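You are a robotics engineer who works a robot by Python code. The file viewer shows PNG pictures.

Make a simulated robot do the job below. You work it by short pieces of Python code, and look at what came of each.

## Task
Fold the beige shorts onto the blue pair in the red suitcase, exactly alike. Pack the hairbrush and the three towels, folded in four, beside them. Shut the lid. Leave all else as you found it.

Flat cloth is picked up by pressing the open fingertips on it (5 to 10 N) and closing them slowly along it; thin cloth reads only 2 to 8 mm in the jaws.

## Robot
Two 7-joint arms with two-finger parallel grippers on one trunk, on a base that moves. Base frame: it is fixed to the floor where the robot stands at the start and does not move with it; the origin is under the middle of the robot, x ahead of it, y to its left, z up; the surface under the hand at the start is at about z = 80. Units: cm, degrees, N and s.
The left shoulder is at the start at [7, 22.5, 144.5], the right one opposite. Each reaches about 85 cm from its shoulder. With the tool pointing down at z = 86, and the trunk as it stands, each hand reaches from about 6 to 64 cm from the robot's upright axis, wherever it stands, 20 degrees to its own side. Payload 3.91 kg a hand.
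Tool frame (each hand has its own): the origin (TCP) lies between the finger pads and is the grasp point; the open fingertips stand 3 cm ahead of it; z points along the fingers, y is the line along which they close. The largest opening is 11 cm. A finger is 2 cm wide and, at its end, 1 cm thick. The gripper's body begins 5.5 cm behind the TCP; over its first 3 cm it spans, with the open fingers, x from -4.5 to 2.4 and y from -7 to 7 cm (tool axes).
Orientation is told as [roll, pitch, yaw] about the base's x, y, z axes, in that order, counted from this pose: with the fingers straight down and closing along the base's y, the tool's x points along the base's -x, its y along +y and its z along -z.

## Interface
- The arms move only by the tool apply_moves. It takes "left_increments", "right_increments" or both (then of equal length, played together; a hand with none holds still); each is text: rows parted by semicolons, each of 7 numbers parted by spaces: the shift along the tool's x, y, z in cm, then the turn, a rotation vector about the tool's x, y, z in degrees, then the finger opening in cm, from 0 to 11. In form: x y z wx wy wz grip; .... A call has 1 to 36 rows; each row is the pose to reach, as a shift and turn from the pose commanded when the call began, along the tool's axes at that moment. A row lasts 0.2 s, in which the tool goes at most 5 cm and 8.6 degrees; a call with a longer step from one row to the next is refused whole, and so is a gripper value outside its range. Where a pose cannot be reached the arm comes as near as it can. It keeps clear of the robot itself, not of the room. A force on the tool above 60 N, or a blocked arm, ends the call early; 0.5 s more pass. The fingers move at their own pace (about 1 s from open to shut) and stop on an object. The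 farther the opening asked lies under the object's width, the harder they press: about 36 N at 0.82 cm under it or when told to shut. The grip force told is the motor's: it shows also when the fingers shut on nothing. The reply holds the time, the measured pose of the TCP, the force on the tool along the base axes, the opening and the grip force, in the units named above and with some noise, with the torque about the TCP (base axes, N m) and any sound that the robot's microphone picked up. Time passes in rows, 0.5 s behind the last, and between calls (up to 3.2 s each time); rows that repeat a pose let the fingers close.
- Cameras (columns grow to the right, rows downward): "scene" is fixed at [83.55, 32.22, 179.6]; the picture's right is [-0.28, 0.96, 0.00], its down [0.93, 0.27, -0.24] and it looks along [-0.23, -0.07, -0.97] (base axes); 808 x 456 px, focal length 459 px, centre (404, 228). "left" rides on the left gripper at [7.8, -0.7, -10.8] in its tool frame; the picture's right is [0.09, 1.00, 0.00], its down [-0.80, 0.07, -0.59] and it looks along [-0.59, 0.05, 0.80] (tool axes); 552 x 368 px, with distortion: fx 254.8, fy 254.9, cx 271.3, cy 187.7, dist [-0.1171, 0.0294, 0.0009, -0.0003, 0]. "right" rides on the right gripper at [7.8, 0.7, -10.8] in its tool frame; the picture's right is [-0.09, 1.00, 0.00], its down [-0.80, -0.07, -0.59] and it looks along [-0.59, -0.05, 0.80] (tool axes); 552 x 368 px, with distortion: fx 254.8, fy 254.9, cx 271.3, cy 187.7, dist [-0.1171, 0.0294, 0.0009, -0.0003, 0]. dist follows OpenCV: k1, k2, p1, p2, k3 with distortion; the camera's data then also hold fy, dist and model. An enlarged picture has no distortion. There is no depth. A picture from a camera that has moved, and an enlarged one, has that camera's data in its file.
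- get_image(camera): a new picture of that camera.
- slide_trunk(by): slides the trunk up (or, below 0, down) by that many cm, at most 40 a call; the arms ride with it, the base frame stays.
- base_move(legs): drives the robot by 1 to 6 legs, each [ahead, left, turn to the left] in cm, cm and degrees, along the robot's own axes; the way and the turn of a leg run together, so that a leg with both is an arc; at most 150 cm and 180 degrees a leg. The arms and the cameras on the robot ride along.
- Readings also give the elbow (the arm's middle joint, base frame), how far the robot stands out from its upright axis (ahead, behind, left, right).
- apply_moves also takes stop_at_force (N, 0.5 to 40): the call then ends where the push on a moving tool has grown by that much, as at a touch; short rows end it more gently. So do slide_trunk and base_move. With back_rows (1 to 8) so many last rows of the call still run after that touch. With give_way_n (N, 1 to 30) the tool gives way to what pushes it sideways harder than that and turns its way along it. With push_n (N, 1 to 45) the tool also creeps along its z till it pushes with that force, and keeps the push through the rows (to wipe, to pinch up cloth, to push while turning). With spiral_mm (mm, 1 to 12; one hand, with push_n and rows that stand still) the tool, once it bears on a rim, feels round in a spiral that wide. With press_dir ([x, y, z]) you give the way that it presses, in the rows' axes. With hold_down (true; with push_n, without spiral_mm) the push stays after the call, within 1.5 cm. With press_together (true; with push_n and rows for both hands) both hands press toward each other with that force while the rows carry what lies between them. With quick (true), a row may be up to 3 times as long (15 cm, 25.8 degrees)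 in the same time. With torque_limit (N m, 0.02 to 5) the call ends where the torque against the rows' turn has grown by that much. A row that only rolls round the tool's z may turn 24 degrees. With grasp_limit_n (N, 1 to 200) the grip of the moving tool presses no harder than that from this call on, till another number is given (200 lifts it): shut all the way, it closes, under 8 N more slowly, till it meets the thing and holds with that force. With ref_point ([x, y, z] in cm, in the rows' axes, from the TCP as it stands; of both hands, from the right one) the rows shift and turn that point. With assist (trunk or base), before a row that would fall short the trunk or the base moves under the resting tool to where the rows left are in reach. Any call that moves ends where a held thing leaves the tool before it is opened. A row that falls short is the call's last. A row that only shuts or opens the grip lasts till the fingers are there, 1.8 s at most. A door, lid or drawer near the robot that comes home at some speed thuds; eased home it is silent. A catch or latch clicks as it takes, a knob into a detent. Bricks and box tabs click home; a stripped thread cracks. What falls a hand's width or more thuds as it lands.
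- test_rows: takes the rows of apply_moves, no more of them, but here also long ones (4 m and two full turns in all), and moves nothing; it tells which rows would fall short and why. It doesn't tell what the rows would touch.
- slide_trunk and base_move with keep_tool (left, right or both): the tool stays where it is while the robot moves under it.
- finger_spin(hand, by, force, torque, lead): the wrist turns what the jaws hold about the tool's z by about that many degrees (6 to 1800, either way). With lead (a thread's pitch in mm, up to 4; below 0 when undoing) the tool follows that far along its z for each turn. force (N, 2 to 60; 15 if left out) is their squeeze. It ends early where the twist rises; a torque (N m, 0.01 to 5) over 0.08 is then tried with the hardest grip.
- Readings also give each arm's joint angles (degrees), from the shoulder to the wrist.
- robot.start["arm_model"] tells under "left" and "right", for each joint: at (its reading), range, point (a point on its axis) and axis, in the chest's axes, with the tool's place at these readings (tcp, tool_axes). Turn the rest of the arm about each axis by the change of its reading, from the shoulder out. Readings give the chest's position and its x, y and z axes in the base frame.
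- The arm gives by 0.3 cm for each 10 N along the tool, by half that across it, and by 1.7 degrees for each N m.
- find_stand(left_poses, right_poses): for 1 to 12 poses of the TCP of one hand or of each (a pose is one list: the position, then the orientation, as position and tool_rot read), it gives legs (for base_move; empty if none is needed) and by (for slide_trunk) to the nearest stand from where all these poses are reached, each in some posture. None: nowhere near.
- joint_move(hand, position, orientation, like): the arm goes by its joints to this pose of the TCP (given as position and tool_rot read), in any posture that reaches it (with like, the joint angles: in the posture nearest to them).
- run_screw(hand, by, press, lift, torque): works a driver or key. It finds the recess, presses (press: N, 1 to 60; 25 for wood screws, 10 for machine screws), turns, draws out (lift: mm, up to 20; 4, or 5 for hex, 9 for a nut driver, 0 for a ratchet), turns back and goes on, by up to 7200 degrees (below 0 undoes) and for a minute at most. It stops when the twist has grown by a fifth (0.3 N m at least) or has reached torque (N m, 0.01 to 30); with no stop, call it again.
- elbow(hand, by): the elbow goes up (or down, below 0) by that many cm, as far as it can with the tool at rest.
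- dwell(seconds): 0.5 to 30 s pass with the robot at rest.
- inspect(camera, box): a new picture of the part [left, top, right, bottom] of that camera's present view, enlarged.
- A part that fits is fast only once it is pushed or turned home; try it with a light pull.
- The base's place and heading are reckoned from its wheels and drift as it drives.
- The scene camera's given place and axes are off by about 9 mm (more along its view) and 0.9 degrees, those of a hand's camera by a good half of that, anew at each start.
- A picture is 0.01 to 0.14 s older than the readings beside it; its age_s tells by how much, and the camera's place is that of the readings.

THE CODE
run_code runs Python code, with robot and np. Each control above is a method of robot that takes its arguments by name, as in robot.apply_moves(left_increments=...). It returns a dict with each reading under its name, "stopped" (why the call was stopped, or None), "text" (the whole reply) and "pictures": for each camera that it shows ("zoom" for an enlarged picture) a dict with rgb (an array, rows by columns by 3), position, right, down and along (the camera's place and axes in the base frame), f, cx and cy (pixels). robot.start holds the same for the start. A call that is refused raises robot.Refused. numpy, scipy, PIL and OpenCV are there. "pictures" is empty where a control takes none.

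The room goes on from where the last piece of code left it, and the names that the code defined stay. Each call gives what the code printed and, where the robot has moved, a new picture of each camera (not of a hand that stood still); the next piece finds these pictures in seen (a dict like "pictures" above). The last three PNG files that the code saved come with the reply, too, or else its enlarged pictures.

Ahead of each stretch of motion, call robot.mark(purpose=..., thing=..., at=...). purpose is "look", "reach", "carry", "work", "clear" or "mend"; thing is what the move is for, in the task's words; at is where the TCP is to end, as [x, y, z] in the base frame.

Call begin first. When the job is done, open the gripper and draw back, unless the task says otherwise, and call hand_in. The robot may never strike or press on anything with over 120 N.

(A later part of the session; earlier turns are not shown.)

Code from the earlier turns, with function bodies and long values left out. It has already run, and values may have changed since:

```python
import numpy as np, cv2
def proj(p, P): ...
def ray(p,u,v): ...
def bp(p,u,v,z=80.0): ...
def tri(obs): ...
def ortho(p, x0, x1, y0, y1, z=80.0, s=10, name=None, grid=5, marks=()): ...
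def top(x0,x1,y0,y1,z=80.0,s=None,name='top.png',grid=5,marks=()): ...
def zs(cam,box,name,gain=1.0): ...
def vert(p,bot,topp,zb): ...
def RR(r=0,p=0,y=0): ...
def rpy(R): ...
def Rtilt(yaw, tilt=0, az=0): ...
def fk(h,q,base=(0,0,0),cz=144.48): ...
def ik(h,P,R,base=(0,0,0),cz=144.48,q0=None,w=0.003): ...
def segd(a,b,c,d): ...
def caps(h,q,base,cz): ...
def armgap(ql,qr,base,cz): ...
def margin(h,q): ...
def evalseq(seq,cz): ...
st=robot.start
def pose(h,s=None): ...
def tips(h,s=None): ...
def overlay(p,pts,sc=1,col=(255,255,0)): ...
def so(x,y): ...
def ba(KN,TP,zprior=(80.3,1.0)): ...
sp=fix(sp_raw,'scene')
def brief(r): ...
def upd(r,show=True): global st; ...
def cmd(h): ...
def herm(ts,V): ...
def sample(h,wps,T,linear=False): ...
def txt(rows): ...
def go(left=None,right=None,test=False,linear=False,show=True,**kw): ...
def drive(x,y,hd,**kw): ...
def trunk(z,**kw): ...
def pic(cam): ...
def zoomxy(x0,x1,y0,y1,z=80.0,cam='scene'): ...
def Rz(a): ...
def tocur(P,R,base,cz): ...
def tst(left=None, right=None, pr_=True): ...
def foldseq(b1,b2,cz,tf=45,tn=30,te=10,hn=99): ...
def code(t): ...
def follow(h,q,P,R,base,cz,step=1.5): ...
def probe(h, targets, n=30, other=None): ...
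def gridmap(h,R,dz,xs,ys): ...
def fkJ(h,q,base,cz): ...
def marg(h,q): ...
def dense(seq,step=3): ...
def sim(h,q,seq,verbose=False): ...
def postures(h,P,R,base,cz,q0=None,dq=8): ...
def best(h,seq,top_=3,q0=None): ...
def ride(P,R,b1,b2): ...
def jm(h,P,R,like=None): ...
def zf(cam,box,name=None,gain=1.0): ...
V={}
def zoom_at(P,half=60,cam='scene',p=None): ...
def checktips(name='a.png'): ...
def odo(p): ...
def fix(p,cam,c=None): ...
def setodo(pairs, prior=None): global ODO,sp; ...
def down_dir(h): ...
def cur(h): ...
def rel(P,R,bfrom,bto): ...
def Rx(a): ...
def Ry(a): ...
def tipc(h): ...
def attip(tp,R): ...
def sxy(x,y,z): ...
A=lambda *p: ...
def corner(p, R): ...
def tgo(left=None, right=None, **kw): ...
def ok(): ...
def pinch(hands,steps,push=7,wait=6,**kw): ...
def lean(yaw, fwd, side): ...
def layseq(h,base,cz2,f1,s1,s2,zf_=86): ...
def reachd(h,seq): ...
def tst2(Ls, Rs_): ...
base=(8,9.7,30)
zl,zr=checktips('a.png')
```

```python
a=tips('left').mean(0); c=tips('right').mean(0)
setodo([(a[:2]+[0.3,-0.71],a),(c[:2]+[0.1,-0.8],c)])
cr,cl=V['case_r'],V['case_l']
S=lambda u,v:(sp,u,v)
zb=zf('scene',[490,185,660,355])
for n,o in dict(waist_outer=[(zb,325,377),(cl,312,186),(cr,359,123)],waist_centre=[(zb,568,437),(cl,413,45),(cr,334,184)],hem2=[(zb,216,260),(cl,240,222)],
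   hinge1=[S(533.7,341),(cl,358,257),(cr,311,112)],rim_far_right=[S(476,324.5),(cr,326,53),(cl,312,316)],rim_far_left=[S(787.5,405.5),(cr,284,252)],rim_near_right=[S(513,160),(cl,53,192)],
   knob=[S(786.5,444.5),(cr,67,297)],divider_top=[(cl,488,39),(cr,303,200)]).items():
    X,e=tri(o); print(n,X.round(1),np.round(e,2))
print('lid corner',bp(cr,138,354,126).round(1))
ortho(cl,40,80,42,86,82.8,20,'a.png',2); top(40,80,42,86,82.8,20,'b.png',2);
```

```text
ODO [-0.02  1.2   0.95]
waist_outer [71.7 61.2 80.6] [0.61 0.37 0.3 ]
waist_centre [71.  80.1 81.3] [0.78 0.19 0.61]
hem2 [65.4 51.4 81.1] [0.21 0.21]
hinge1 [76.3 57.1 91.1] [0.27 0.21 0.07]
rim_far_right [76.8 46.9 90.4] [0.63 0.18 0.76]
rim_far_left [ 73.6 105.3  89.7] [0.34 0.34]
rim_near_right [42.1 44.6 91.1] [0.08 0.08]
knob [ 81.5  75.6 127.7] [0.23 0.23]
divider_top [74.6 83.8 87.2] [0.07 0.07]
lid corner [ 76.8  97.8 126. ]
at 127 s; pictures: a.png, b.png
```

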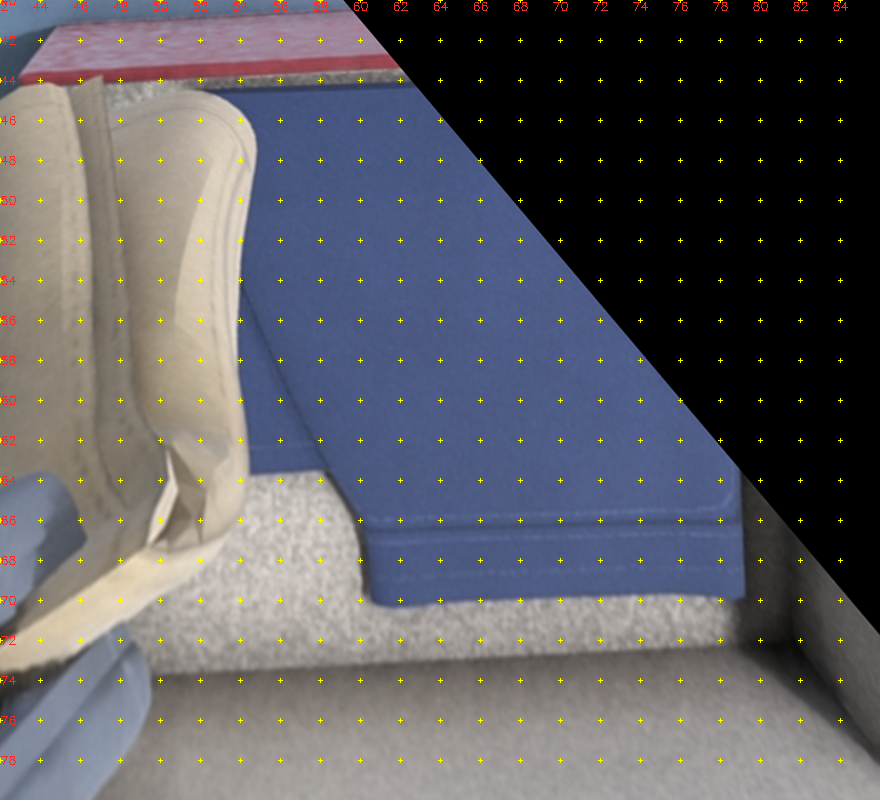

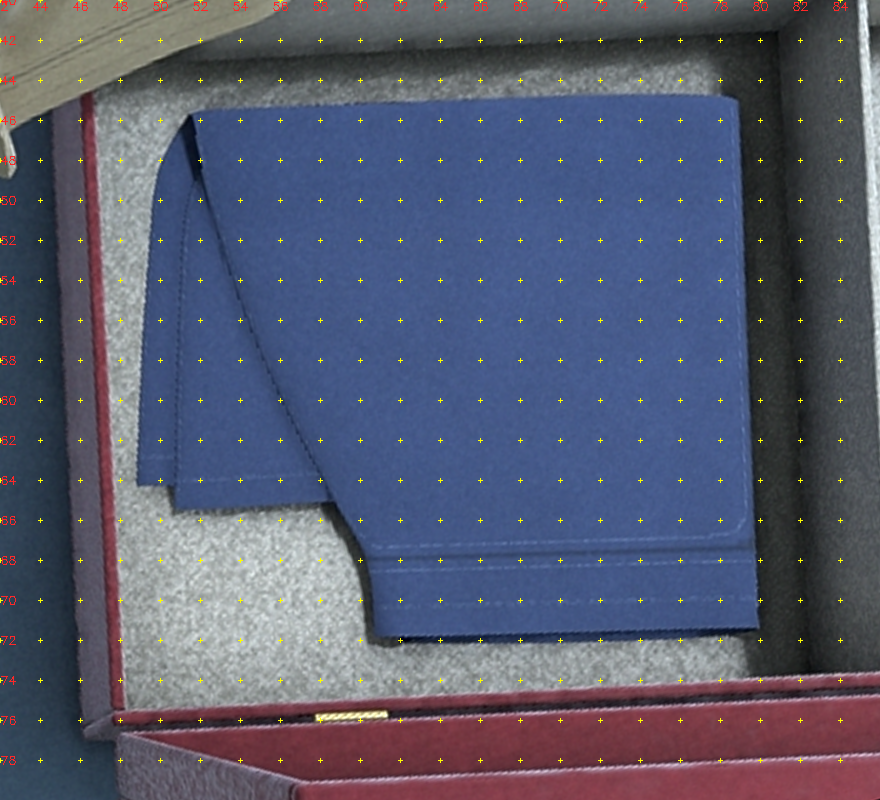

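```python
def lean(yaw,fwd,side,a=2.0): return Rz(a)@Ry(-fwd)@Rx(side)@Rtilt(yaw)
def pair(c,ang,z,fl,sl,fr,sr,d=22.2,g=0):
    c=np.array(c,float); v=Rz(ang)@[0,d/2,0]; RL=lean(-90,fl,sl,ang); RRr=lean(90,fr,sr,ang)
    return (attip(np.r_[c,z]+v,RL),RL,g),(attip(np.r_[c,z]-v,RRr),RRr,g)
def both(wps):
    return [(t,)+p[0] for t,p in wps],[(t,)+p[1] for t,p in wps]
print(tipc('left'),tipc('right'))
robot.mark(purpose='carry',thing='beige shorts',at=[68,76.5,127])
L,Rr=both([(1.4,pair((53,48),23,122,33,6,29,6)),(2.8,pair((63,59),11,124.3,46,15,35,15)),(4.8,pair((70.8,66.5),2,125.7,56,20,42,21))])
go(L,Rr,test=True); tgo(L,Rr); ok()
zf('left',[100,0,400,220],'a.png',1.3); zf('right',[140,0,440,220],'b.png',1.3);
```

```text
[ 41.83911881  50.12248186 120.28775235] [ 53.68671901  31.89270363 120.35553538]
left 24 rows, max step 2.7 cm 2.6 deg
right 24 rows, max step 2.1 cm 2.0 deg
every row is in reach
t=132.2 stopped=None base=[7.57, 13.35, 30.5] chest z=144.7
  L p=[68.24, 76.32, 127.24] rot=[57.6, 11.0, -71.0] F=[-0.2, -3.1, -4.4] grip=0.65 (25 N) q=[96, 25, -120, 43, -19, 0, 16] elb=[20.8, 59.5, 146.4]
  R p=[69.47, 54.23, 127.64] rot=[-44.1, -15.8, 106.9] F=[2.6, 2.5, -4.7] grip=0.83 (20 N) q=[99, -14, -112, 35, -53, -11, 72] elb=[44.9, 19.1, 148.4]
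  >> left joints allow a turn about the tool's z of: [210.0, -360.0] | right joints allow a turn about the tool's z of: [220.0, -70.0] | stops so far: 2
at 133 s; pictures: scene, right, left, a.png, b.png
```

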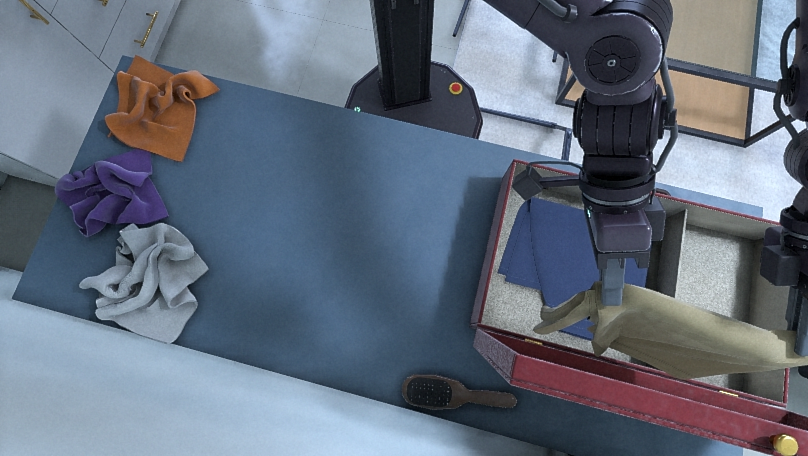

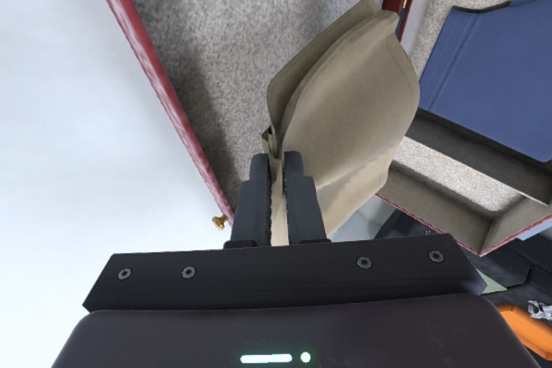

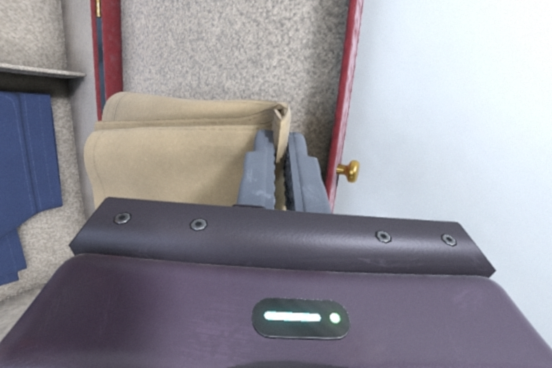

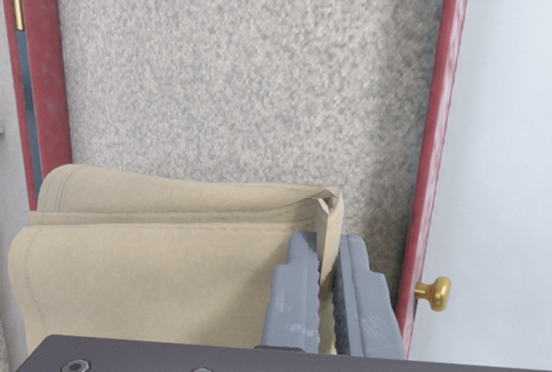

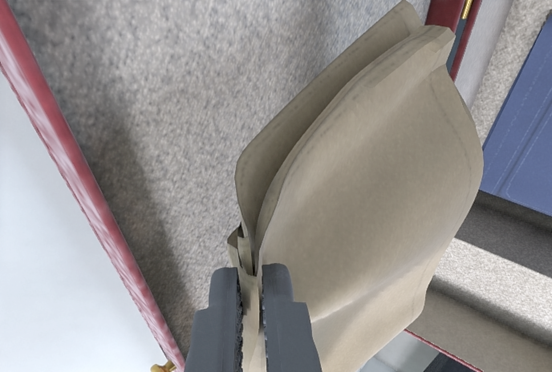

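```python
zs_=zf('scene',[520,270,808,400],'a.png',1.2); zl=zf('left',[70,70,230,210],'b.png',1.2); zr=zf('right',[330,0,450,200],'c.png',1.2)
V['l6']=pic('left'); V['r6']=pic('right')
```

```text
at 133 s; pictures: a.png, b.png, c.png
```

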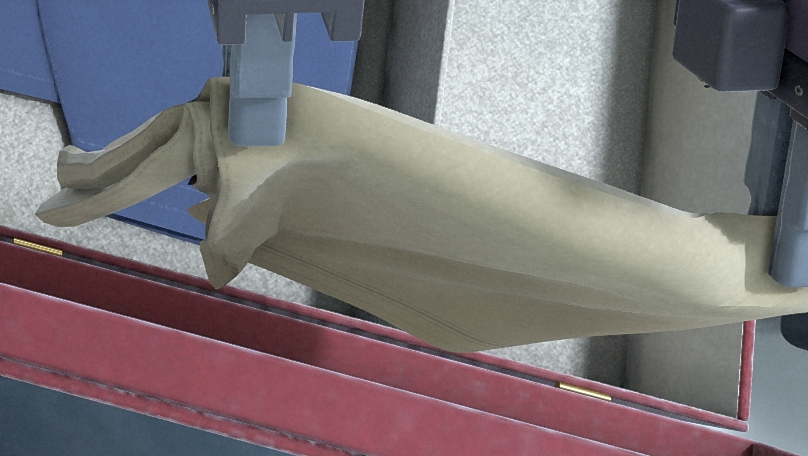

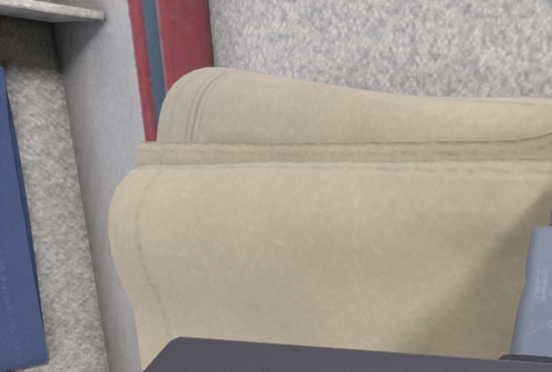

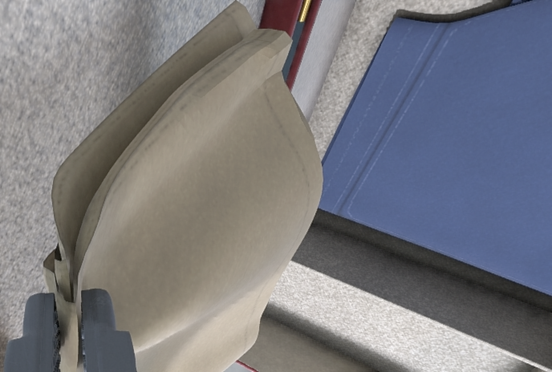

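```python
for n,o in dict(waist_centre=[(zs_,450,352),(zl,195,70)],hem_low_outer=[(zs_,38,213),(zr,236,1)],hem_up_outer=[(zs_,60,150),(zr,288,33)],hem_inner=[(zl,138,142),(zr,238,362)],hem_inner2=[(zl,125,175),(zr,257,340)]).items():
    X,e=tri(o); print(n,X.round(1),np.round(e,2))
for uv in ((218,288),(188,210),(250,270),(350,308)): print(uv,bp(zs_,*uv,101.5).round(1))
print(tri([(V['l6'],355,170),(sp,786.5,444.5),(V['r6'],216,224)]))
for n,o in dict(waist_centre=[(zb,568,437),(V['l6'],50,95),(zr,318,195)],waist_outer=[(zb,325,377),(V['l6'],62,207),(zr,397,13)]).items(): print(n,tri(o))
```

```text
waist_centre [75.  81.2 96.8] [0.51 0.51]
hem_low_outer [ 75.8  52.7 106.5] [0.21 0.21]
hem_up_outer [ 72.2  52.7 108. ] [0.13 0.13]
hem_inner [ 66.7  77.6 108.5] [0.27 0.27]
hem_inner2 [ 66.7  76.2 106.5] [0.58 0.58]
(218, 288) [ 76.3  65.3 101.5]
(188, 210) [ 72.4  62.7 101.5]
(250, 270) [ 74.7  66.9 101.5]
(350, 308) [ 75.   73.  101.5]
(array([ 81.45675591,  75.48323579, 127.93099073]), [np.float64(0.11400974640525725), np.float64(0.16693849168857797), np.float64(0.2034070438321135)])
waist_centre (array([70.66522077, 80.12060446, 80.53576013]), [np.float64(0.9226801348113579), np.float64(0.6493119575912109), np.float64(1.035962291335665)])
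waist_outer (array([71.66405121, 60.9056382 , 81.42856763]), [np.float64(0.6832124697541607), np.float64(0.21919310546054735), np.float64(0.5641318209932616)])
at 133 s; pictures: none, as the robot has not moved
```

```python
robot.mark(purpose='carry',thing='beige shorts',at=[65,76.4,109])
L,Rr=both([(1.4,pair((67.6,66.0),2,125.5,46,15,33,18))])
tgo(L,Rr,show=False); ok()
trunk(126.5); ok()
zs_=zf('scene',[500,240,760,390],'a.png',1.2); zl=zf('left',[0,40,300,240],'b.png',1.2); zr=zf('right',[250,0,552,220],'c.png',1.2)
```

```text
t=138.6 stopped=None base=[7.57, 13.35, 30.5] chest z=126.5
  L p=[65.34, 76.5, 109.05] rot=[46.9, 10.4, -76.9] F=[0.6, -3.7, -2.1] grip=0.65 (26 N) q=[100, 25, -123, 43, -29, 11, 14] elb=[20.5, 59.5, 130.2]
  R p=[66.67, 54.2, 109.53] rot=[-34.9, -15.5, 102.6] F=[0.7, 2.1, -2.8] grip=0.79 (20 N) q=[100, -18, -111, 28, -61, -2, 73] elb=[43.2, 20.6, 130.5]
  >> stops so far: 2
at 140 s; pictures: scene, right, left, a.png, b.png, c.png
```

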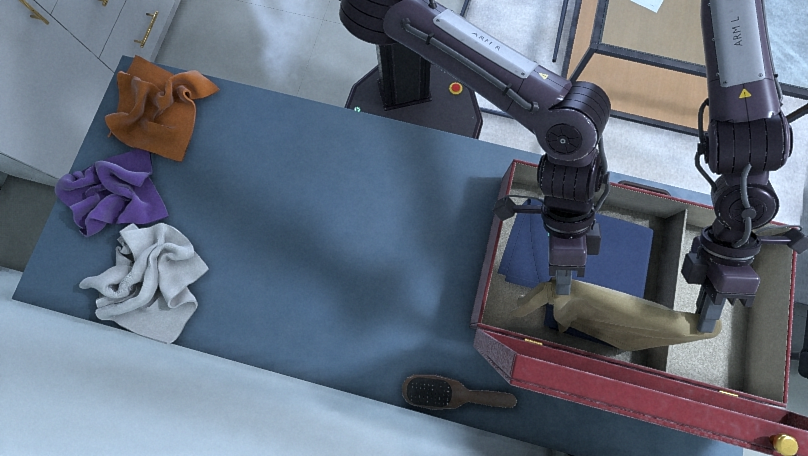

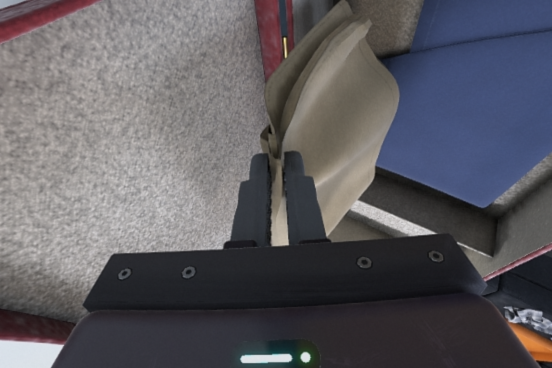

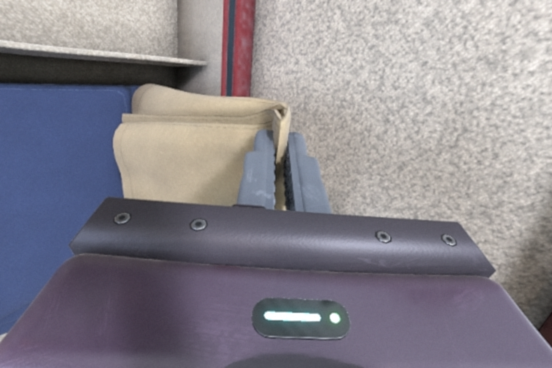

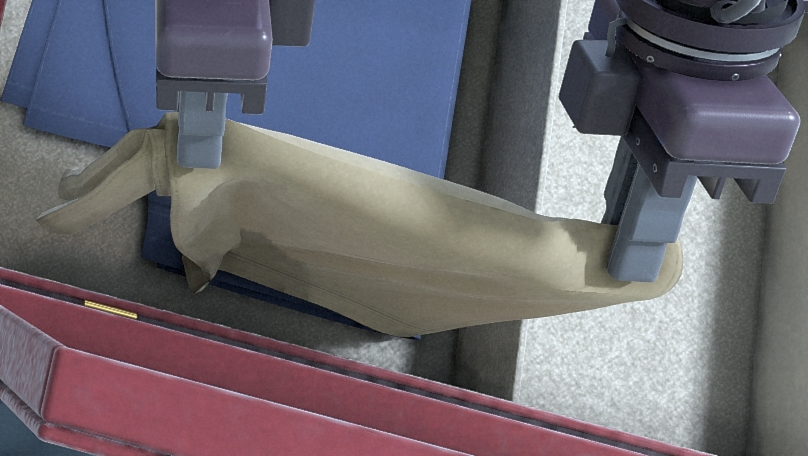

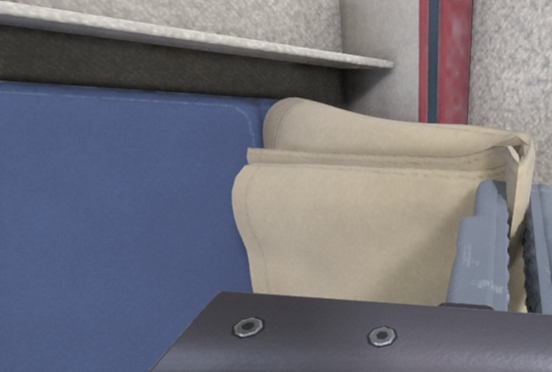

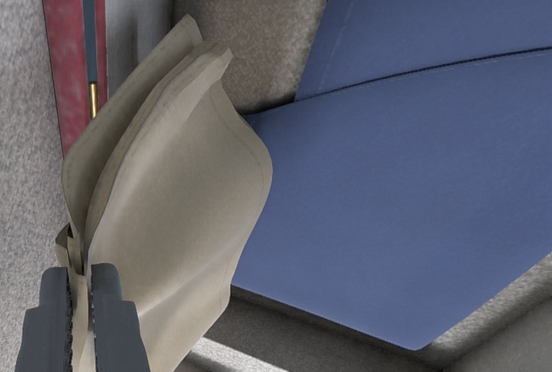

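```python
robot.mark(purpose='work',thing='beige shorts',at=[57,76,99.5])
L,Rr=both([(0.8,pair((68.0,66.1),2,105.8,46,15,33,18)),(1.6,pair((65.3,66.0),2,102.8,42,13,30,18)),(2.2,pair((62.9,65.9),2,99.7,38,12,27,17)),(3.2,pair((58.6,65.8),2,96.8,31,10,22,17))])
tgo(L,Rr); ok()
zs_=zf('scene',[480,200,740,380],'a.png',1.2); zl=zf('left',[100,20,400,220],'b.png',1.2); zr=zf('right',[150,0,450,200],'c.png',1.2)
```

```text
t=145.0 stopped=None base=[7.57, 13.35, 30.5] chest z=126.5
  L p=[56.81, 76.34, 99.28] rot=[31.7, 8.8, -83.0] F=[0.7, -3.2, -1.3] grip=0.65 (25 N) q=[98, 32, -126, 52, -35, 15, 8] elb=[17.5, 61.7, 128.7]
  R p=[57.89, 53.76, 99.42] rot=[-22.6, -15.6, 98.1] F=[3.1, 2.9, -2.9] grip=0.79 (19 N) q=[85, -14, -87, 37, -67, -24, 70] elb=[44.7, 19.5, 123.7]
  >> left joints allow a turn about the tool's z of: [190.0, -360.0] | right joints allow a turn about the tool's z of: [170.0, -160.0] | stops so far: 2
at 145 s; pictures: scene, right, left, a.png, b.png, c.png
```

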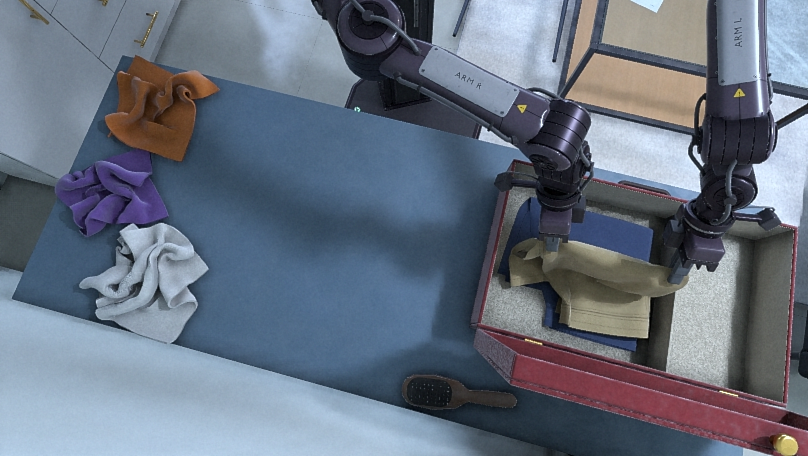

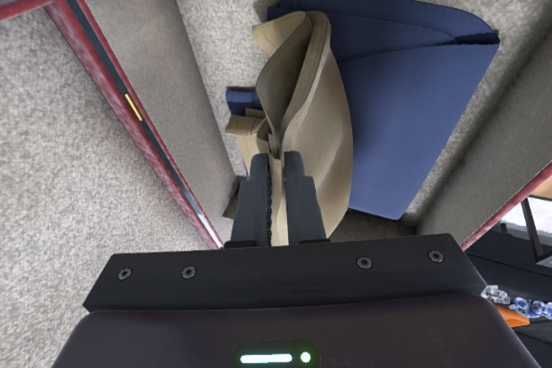

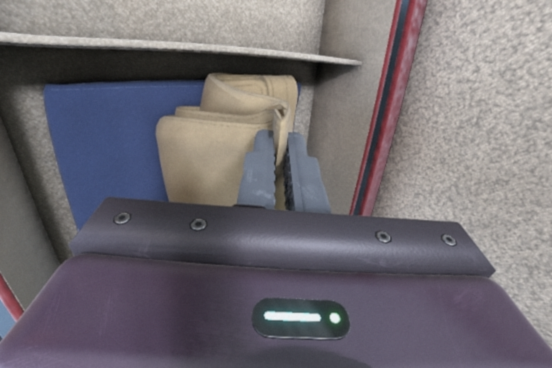

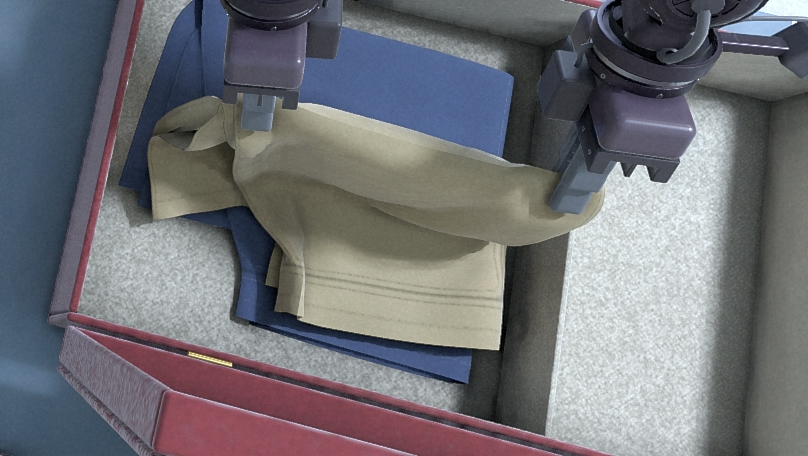

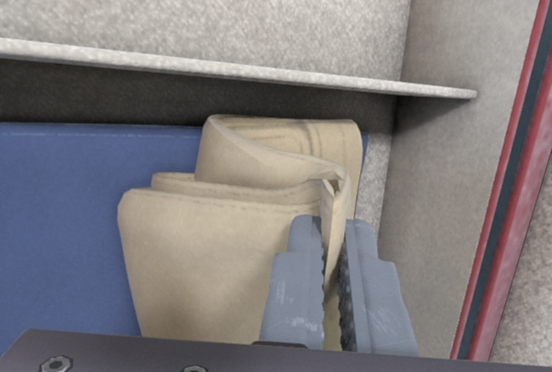

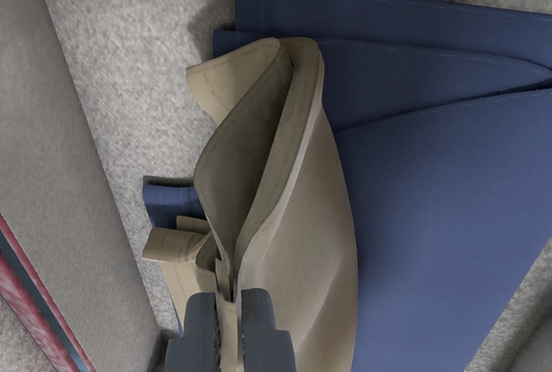

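```python
top(50,78,44,88,82.3,22,'a.png',2); zl=zf('left',[140,60,310,180],'b.png',1.2); zr=zf('right',[235,0,365,90],'c.png',1.3)
```

```text
at 145 s; pictures: a.png, b.png, c.png
```

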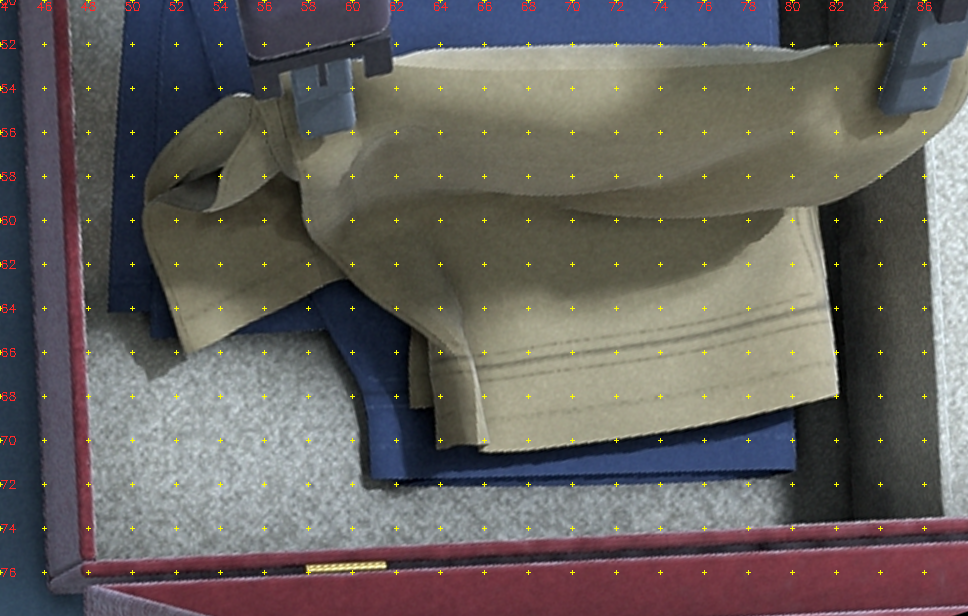

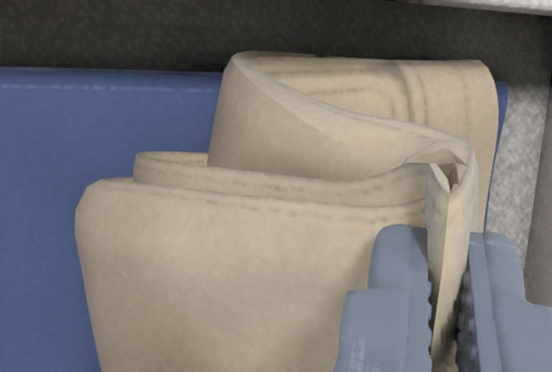

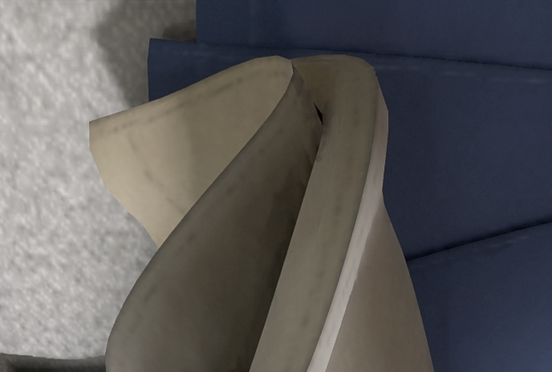

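```python
robot.mark(purpose='mend',thing='beige shorts',at=[67,75.3,109.3])
L,Rr=both([(1.2,pair((63.3,65.7),2,102.3,40,13,29,18)),(2.2,pair((66.5,65.3),1.5,107.2,47,16,34,19)),(3.2,pair((69.5,64.9),0.8,107.6,50,17,36,19))])
tgo(L,Rr); ok()
top(50,78,44,88,82.3,22,'a.png',2); zl=zf('left',[40,40,340,240],'b.png',1.2); zr=zf('right',[250,0,552,220],'c.png',1.2)
```

```text
t=148.9 stopped=None base=[7.57, 13.35, 30.5] chest z=126.5
  L p=[67.22, 75.06, 109.31] rot=[51.2, 10.9, -76.2] F=[-0.4, -2.5, -2.2] grip=0.65 (25 N) q=[98, 25, -118, 45, -27, 5, 12] elb=[20.5, 59.6, 129.2]
  R p=[68.02, 52.83, 109.75] rot=[-36.9, -15.1, 101.9] F=[0.6, 2.6, -3.1] grip=0.79 (19 N) q=[94, -12, -88, 32, -64, -25, 60] elb=[45.8, 18.5, 128.3]
  >> left joints allow a turn about the tool's z of: [210.0, -360.0] | right joints allow a turn about the tool's z of: [220.0, -170.0] | stops so far: 2
at 150 s; pictures: scene, right, left, a.png, b.png, c.png
```

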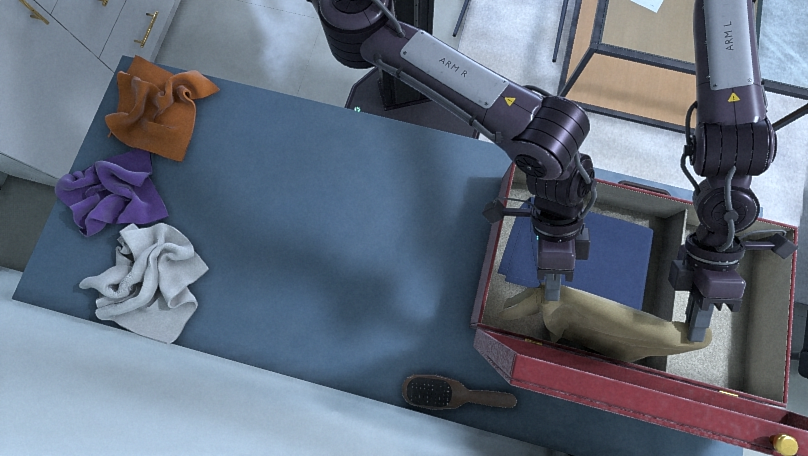

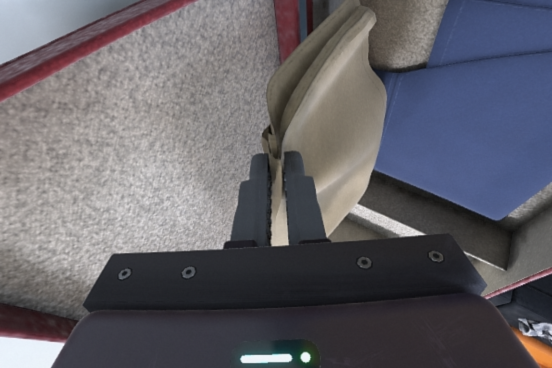

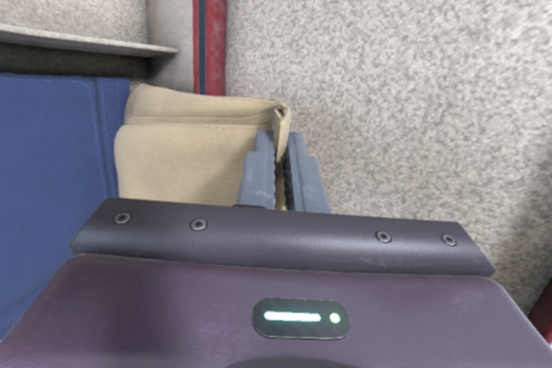

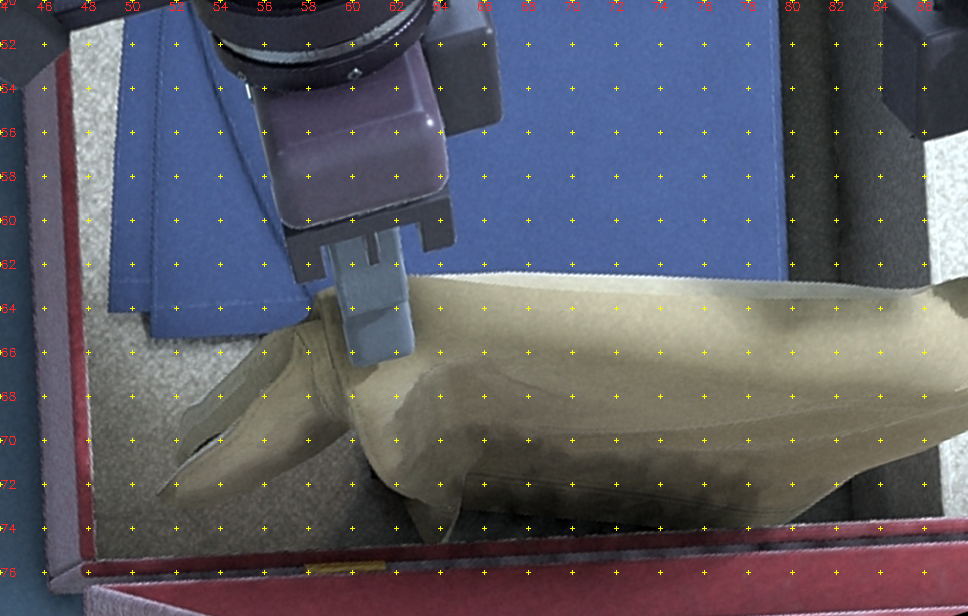

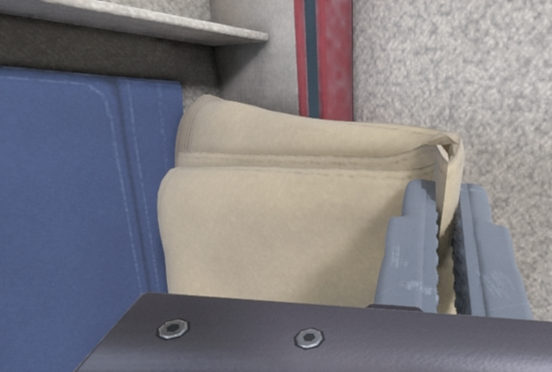

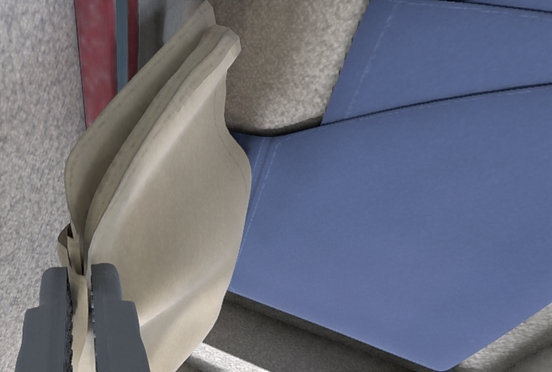

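```python
robot.mark(purpose='work',thing='beige shorts',at=[58,75.2,98])
L,Rr=both([(0.8,pair((69.1,64.9),0.8,105.0,49,17,35,19)),(1.6,pair((66.6,64.9),1,102.0,44,14,31,18)),(2.2,pair((64.0,64.9),1,99.0,39,12,27,17)),(3.2,pair((59.5,64.9),1.5,95.6,31,10,22,17))])
tgo(L,Rr); ok()
top(46,78,44,88,82.3,22,'a.png',2); zl=zf('left',[100,20,400,220],'b.png',1.2); zr=zf('right',[150,0,450,200],'c.png',1.2)
```

```text
t=153.2 stopped=None base=[7.57, 13.35, 30.5] chest z=126.5
  L p=[57.72, 75.48, 98.04] rot=[31.8, 8.8, -83.5] F=[1.7, -2.7, -0.8] grip=0.65 (24 N) q=[94, 31, -122, 49, -36, 13, 6] elb=[18.2, 61.4, 127.3]
  R p=[58.66, 52.86, 98.25] rot=[-22.5, -15.5, 97.7] F=[1.4, 2.0, -3.8] grip=0.79 (19 N) q=[83, -12, -87, 39, -66, -25, 70] elb=[45.5, 18.6, 122.9]
  >> left joints allow a turn about the tool's z of: [190.0, -360.0] | right joints allow a turn about the tool's z of: [180.0, -180.0] | stops so far: 2
at 153 s; pictures: scene, right, left, a.png, b.png, c.png
```

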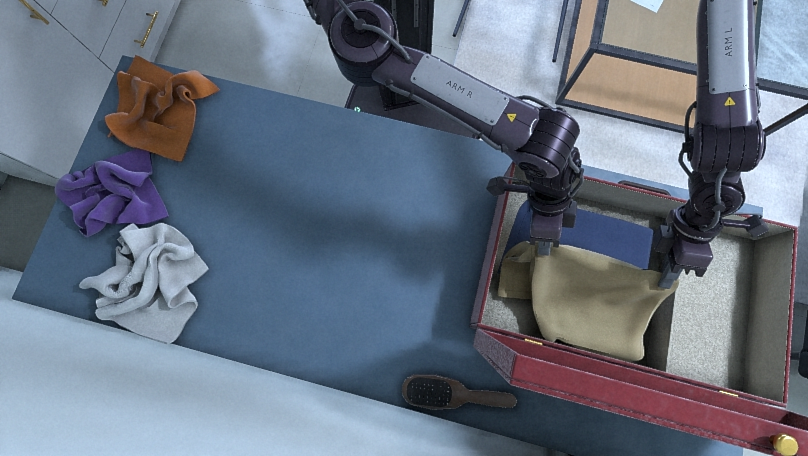

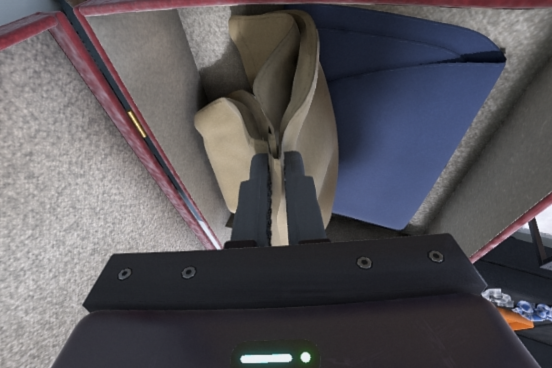

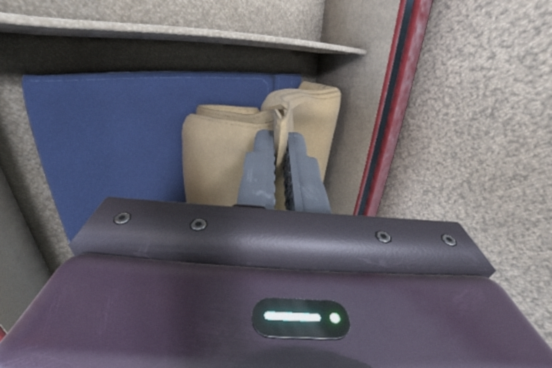

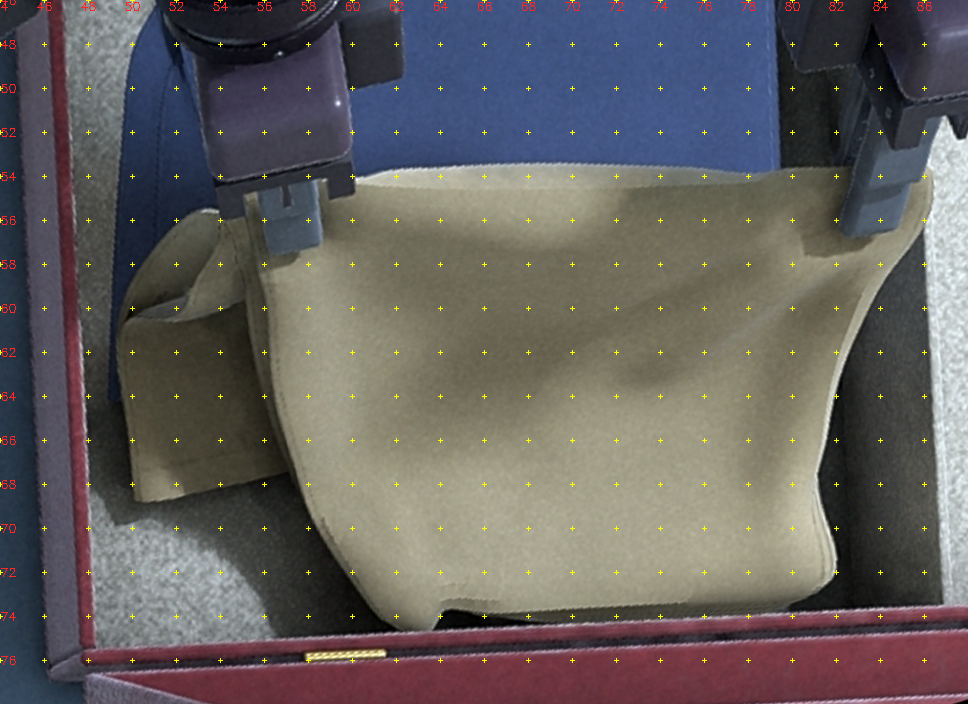

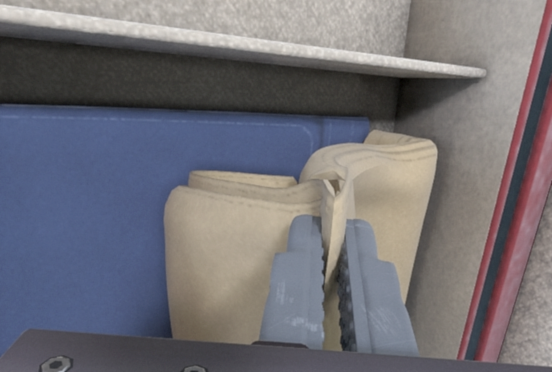

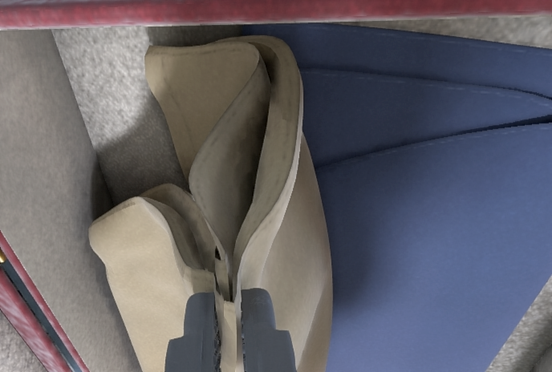

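```python
L,Rr=both([(0.8,pair((57.3,65.0),1.5,97.3,28,10,21,17)),(1.8,pair((53.5,65.2),2,95.8,22,9,17,17))])
tgo(L,Rr); ok()
top(42,78,44,88,82.3,22,'a.png',2); zl=zf('left',[120,20,420,220],'b.png',1.2); zr=zf('right',[130,0,430,200],'c.png',1.2)
```

```text
t=155.6 stopped=None base=[7.57, 13.35, 30.5] chest z=126.6
  L p=[52.14, 75.85, 98.46] rot=[22.4, 8.4, -84.8] F=[1.6, -2.0, -2.7] grip=0.65 (25 N) q=[99, 35, -123, 55, -47, 14, 3] elb=[16.1, 62.4, 129.2]
  R p=[53.02, 53.18, 98.58] rot=[-17.0, -15.9, 96.7] F=[2.0, 1.2, -2.6] grip=0.79 (19 N) q=[83, -13, -85, 45, -71, -24, 78] elb=[45.3, 18.9, 123.0]
  >> left joints allow a turn about the tool's z of: [190.0, -360.0] | right joints allow a turn about the tool's z of: [130.0, -190.0] | stops so far: 2
at 156 s; pictures: scene, right, left, a.png, b.png, c.png
```

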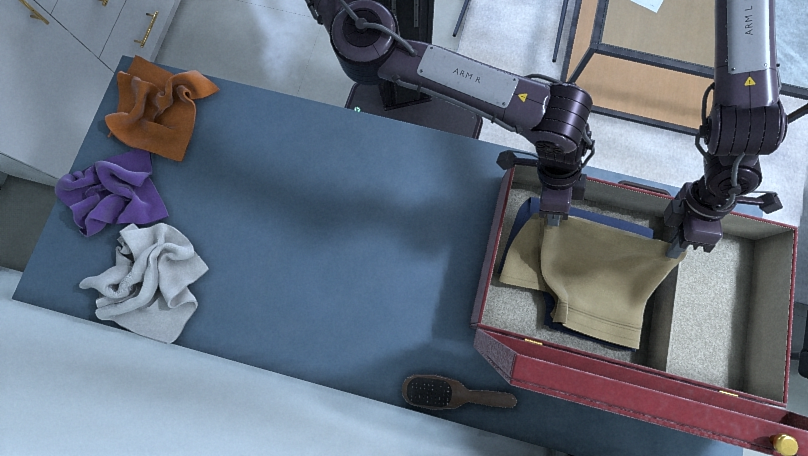

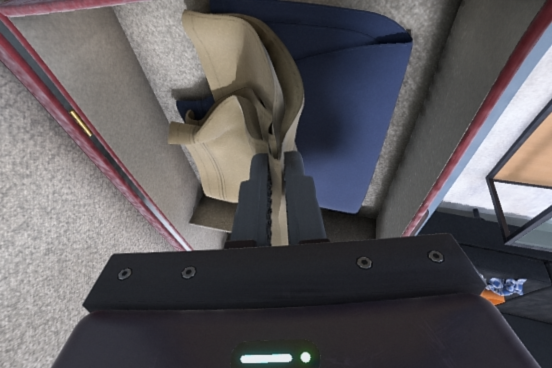

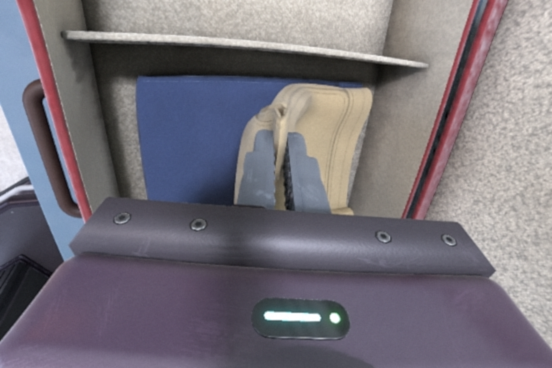

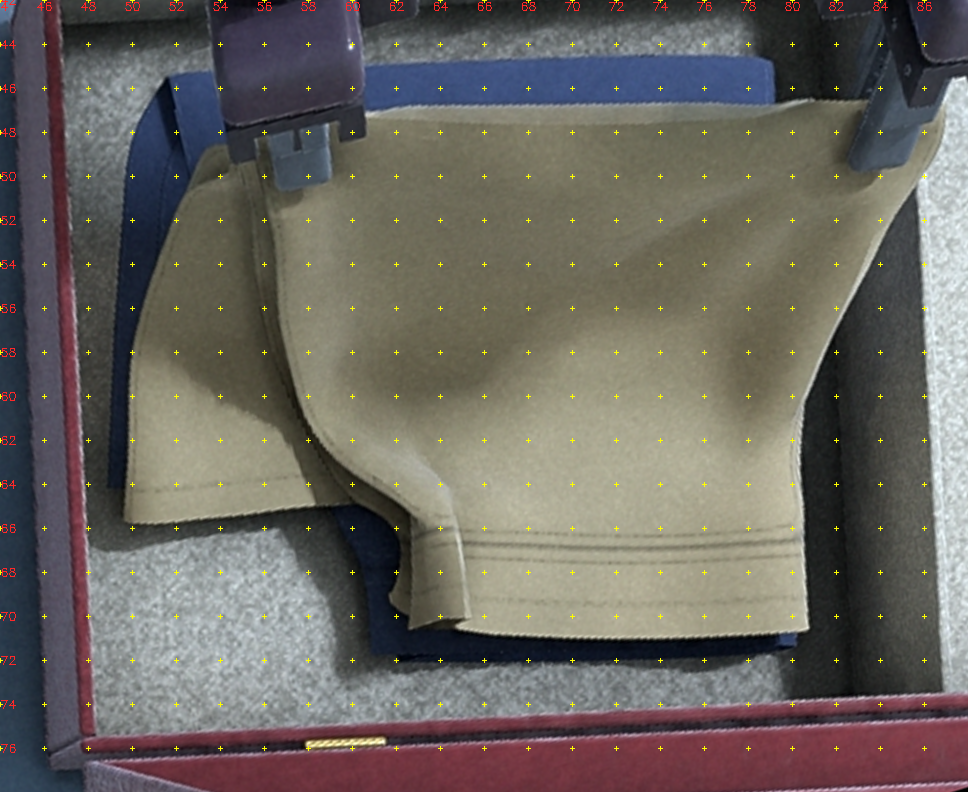

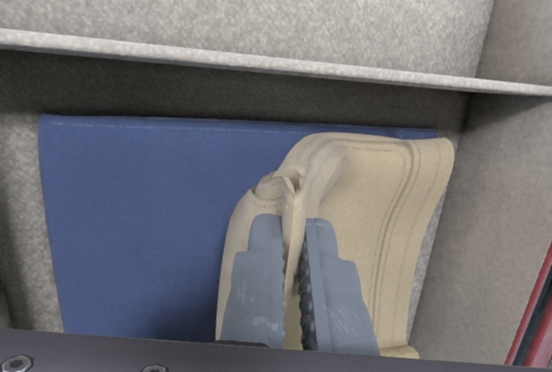

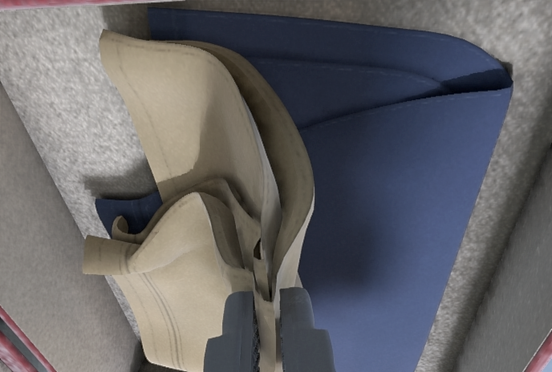

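```python
robot.mark(purpose='carry',thing='beige shorts',at=[46.5,76.3,91.6])
L,Rr=both([(1.0,pair((50.9,65.4),2,92.3,26,6,24,15)),(2.0,pair((48.7,65.6),2,89.2,30,3,30,12))])
tgo(L,Rr); ok()
top(38,78,44,88,82.3,22,'a.png',2); zl=zf('left',[60,0,460,260],'b.png',1.2); zr=zf('right',[100,0,500,260],'c.png',1.2)
```

```text
Traceback (most recent call last):
  File "code74", line 4, in <module>
    tgo(L,Rr); ok()
    ~~~^^^^^^
  File "code52", line 8, in tgo
    if 'every row' not in t: raise RuntimeError(t)
                             ^^^^^^^^^^^^^^^^^^^^^
RuntimeError: right hand would fall short: row 8, 9, 10 (row 8: the arm would meet the robot's body; short by 0.9 cm and 1.0 degrees; no clear posture reaches the last pose from here; it does with the base 10.0 cm ahead and 0.0 to the left; it does with the tool turned by [8.0, 11.0, 7.0] degrees about the base axes; with assist the robot looks for a place from which the rows are in reach)
at 156 s; pictures: scene
```

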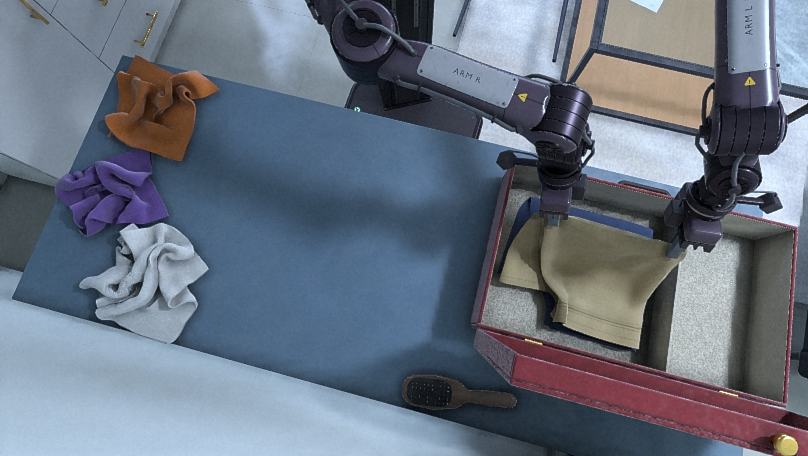

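```python
for fr,sr,z in ((30,18,89.2),(28,20,89.2),(25,18,88.8),(22,17,88.4),(30,24,89.2)):
    L,Rr=both([(1.0,pair((50.9,65.4),2,92.3,26,6,(17+fr)/2,(17+sr)/2)),(2.0,pair((48.7,65.6),2,z,30,3,fr,sr))])
    print(fr,sr,z,end=' '); go(L,Rr,test=True)
```

```text
30 18 89.2 left 10 rows, max step 1.2 cm 1.3 deg
right 10 rows, max step 1.2 cm 1.7 deg
every row is in reach
28 20 89.2 left 10 rows, max step 1.2 cm 1.3 deg
right 10 rows, max step 1.2 cm 1.5 deg
every row is in reach
25 18 88.8 left 10 rows, max step 1.2 cm 1.3 deg
right 10 rows, max step 1.2 cm 1.1 deg
every row is in reach
22 17 88.4 left 10 rows, max step 1.2 cm 1.3 deg
right 10 rows, max step 1.2 cm 0.7 deg
every row is in reach
30 24 89.2 left 10 rows, max step 1.2 cm 1.3 deg
right 10 rows, max step 1.2 cm 1.9 deg
every row is in reach
at 156 s; pictures: scene
```

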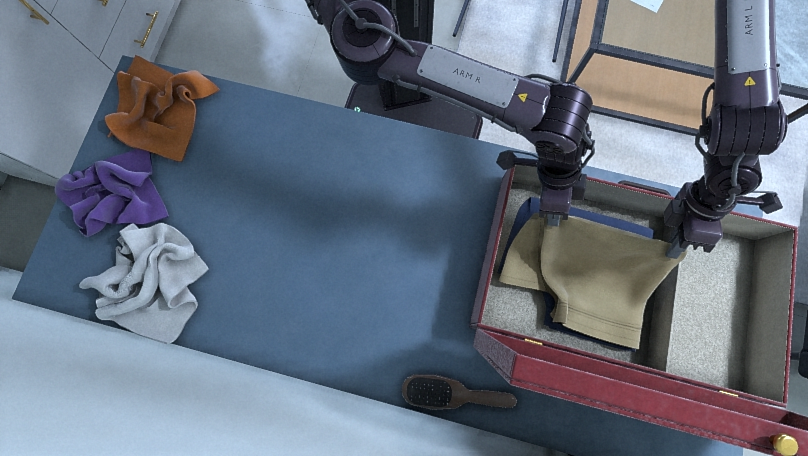

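```python
L,Rr=both([(1.0,pair((50.9,65.4),2,92.3,26,6,22,17.5)),(2.0,pair((48.7,65.6),2,88.9,29,3,27,18))])
tgo(L,Rr); ok()
top(38,78,44,88,82.3,22,'a.png',2); zl=zf('left',[60,0,460,260],'b.png',1.2); zr=zf('right',[100,0,500,260],'c.png',1.2)
```

```text
t=158.9 stopped=None base=[7.57, 13.35, 30.5] chest z=126.6
  L p=[46.9, 76.59, 91.45] rot=[29.0, 2.9, -86.6] F=[0.7, -2.8, -2.1] grip=0.65 (25 N) q=[90, 48, -121, 63, -32, 14, -1] elb=[10.1, 64.9, 125.5]
  R p=[47.68, 53.56, 91.55] rot=[-27.4, -15.8, 99.7] F=[0.6, 1.6, -3.2] grip=0.79 (19 N) q=[75, -15, -94, 52, -63, -38, 84] elb=[43.6, 19.31, 118.8]
  >> left joints allow a turn about the tool's z of: [180.0, -360.0] | right joints allow a turn about the tool's z of: [170.0, -80.0] | stops so far: 2
at 159 s; pictures: scene, right, left, a.png, b.png, c.png
```

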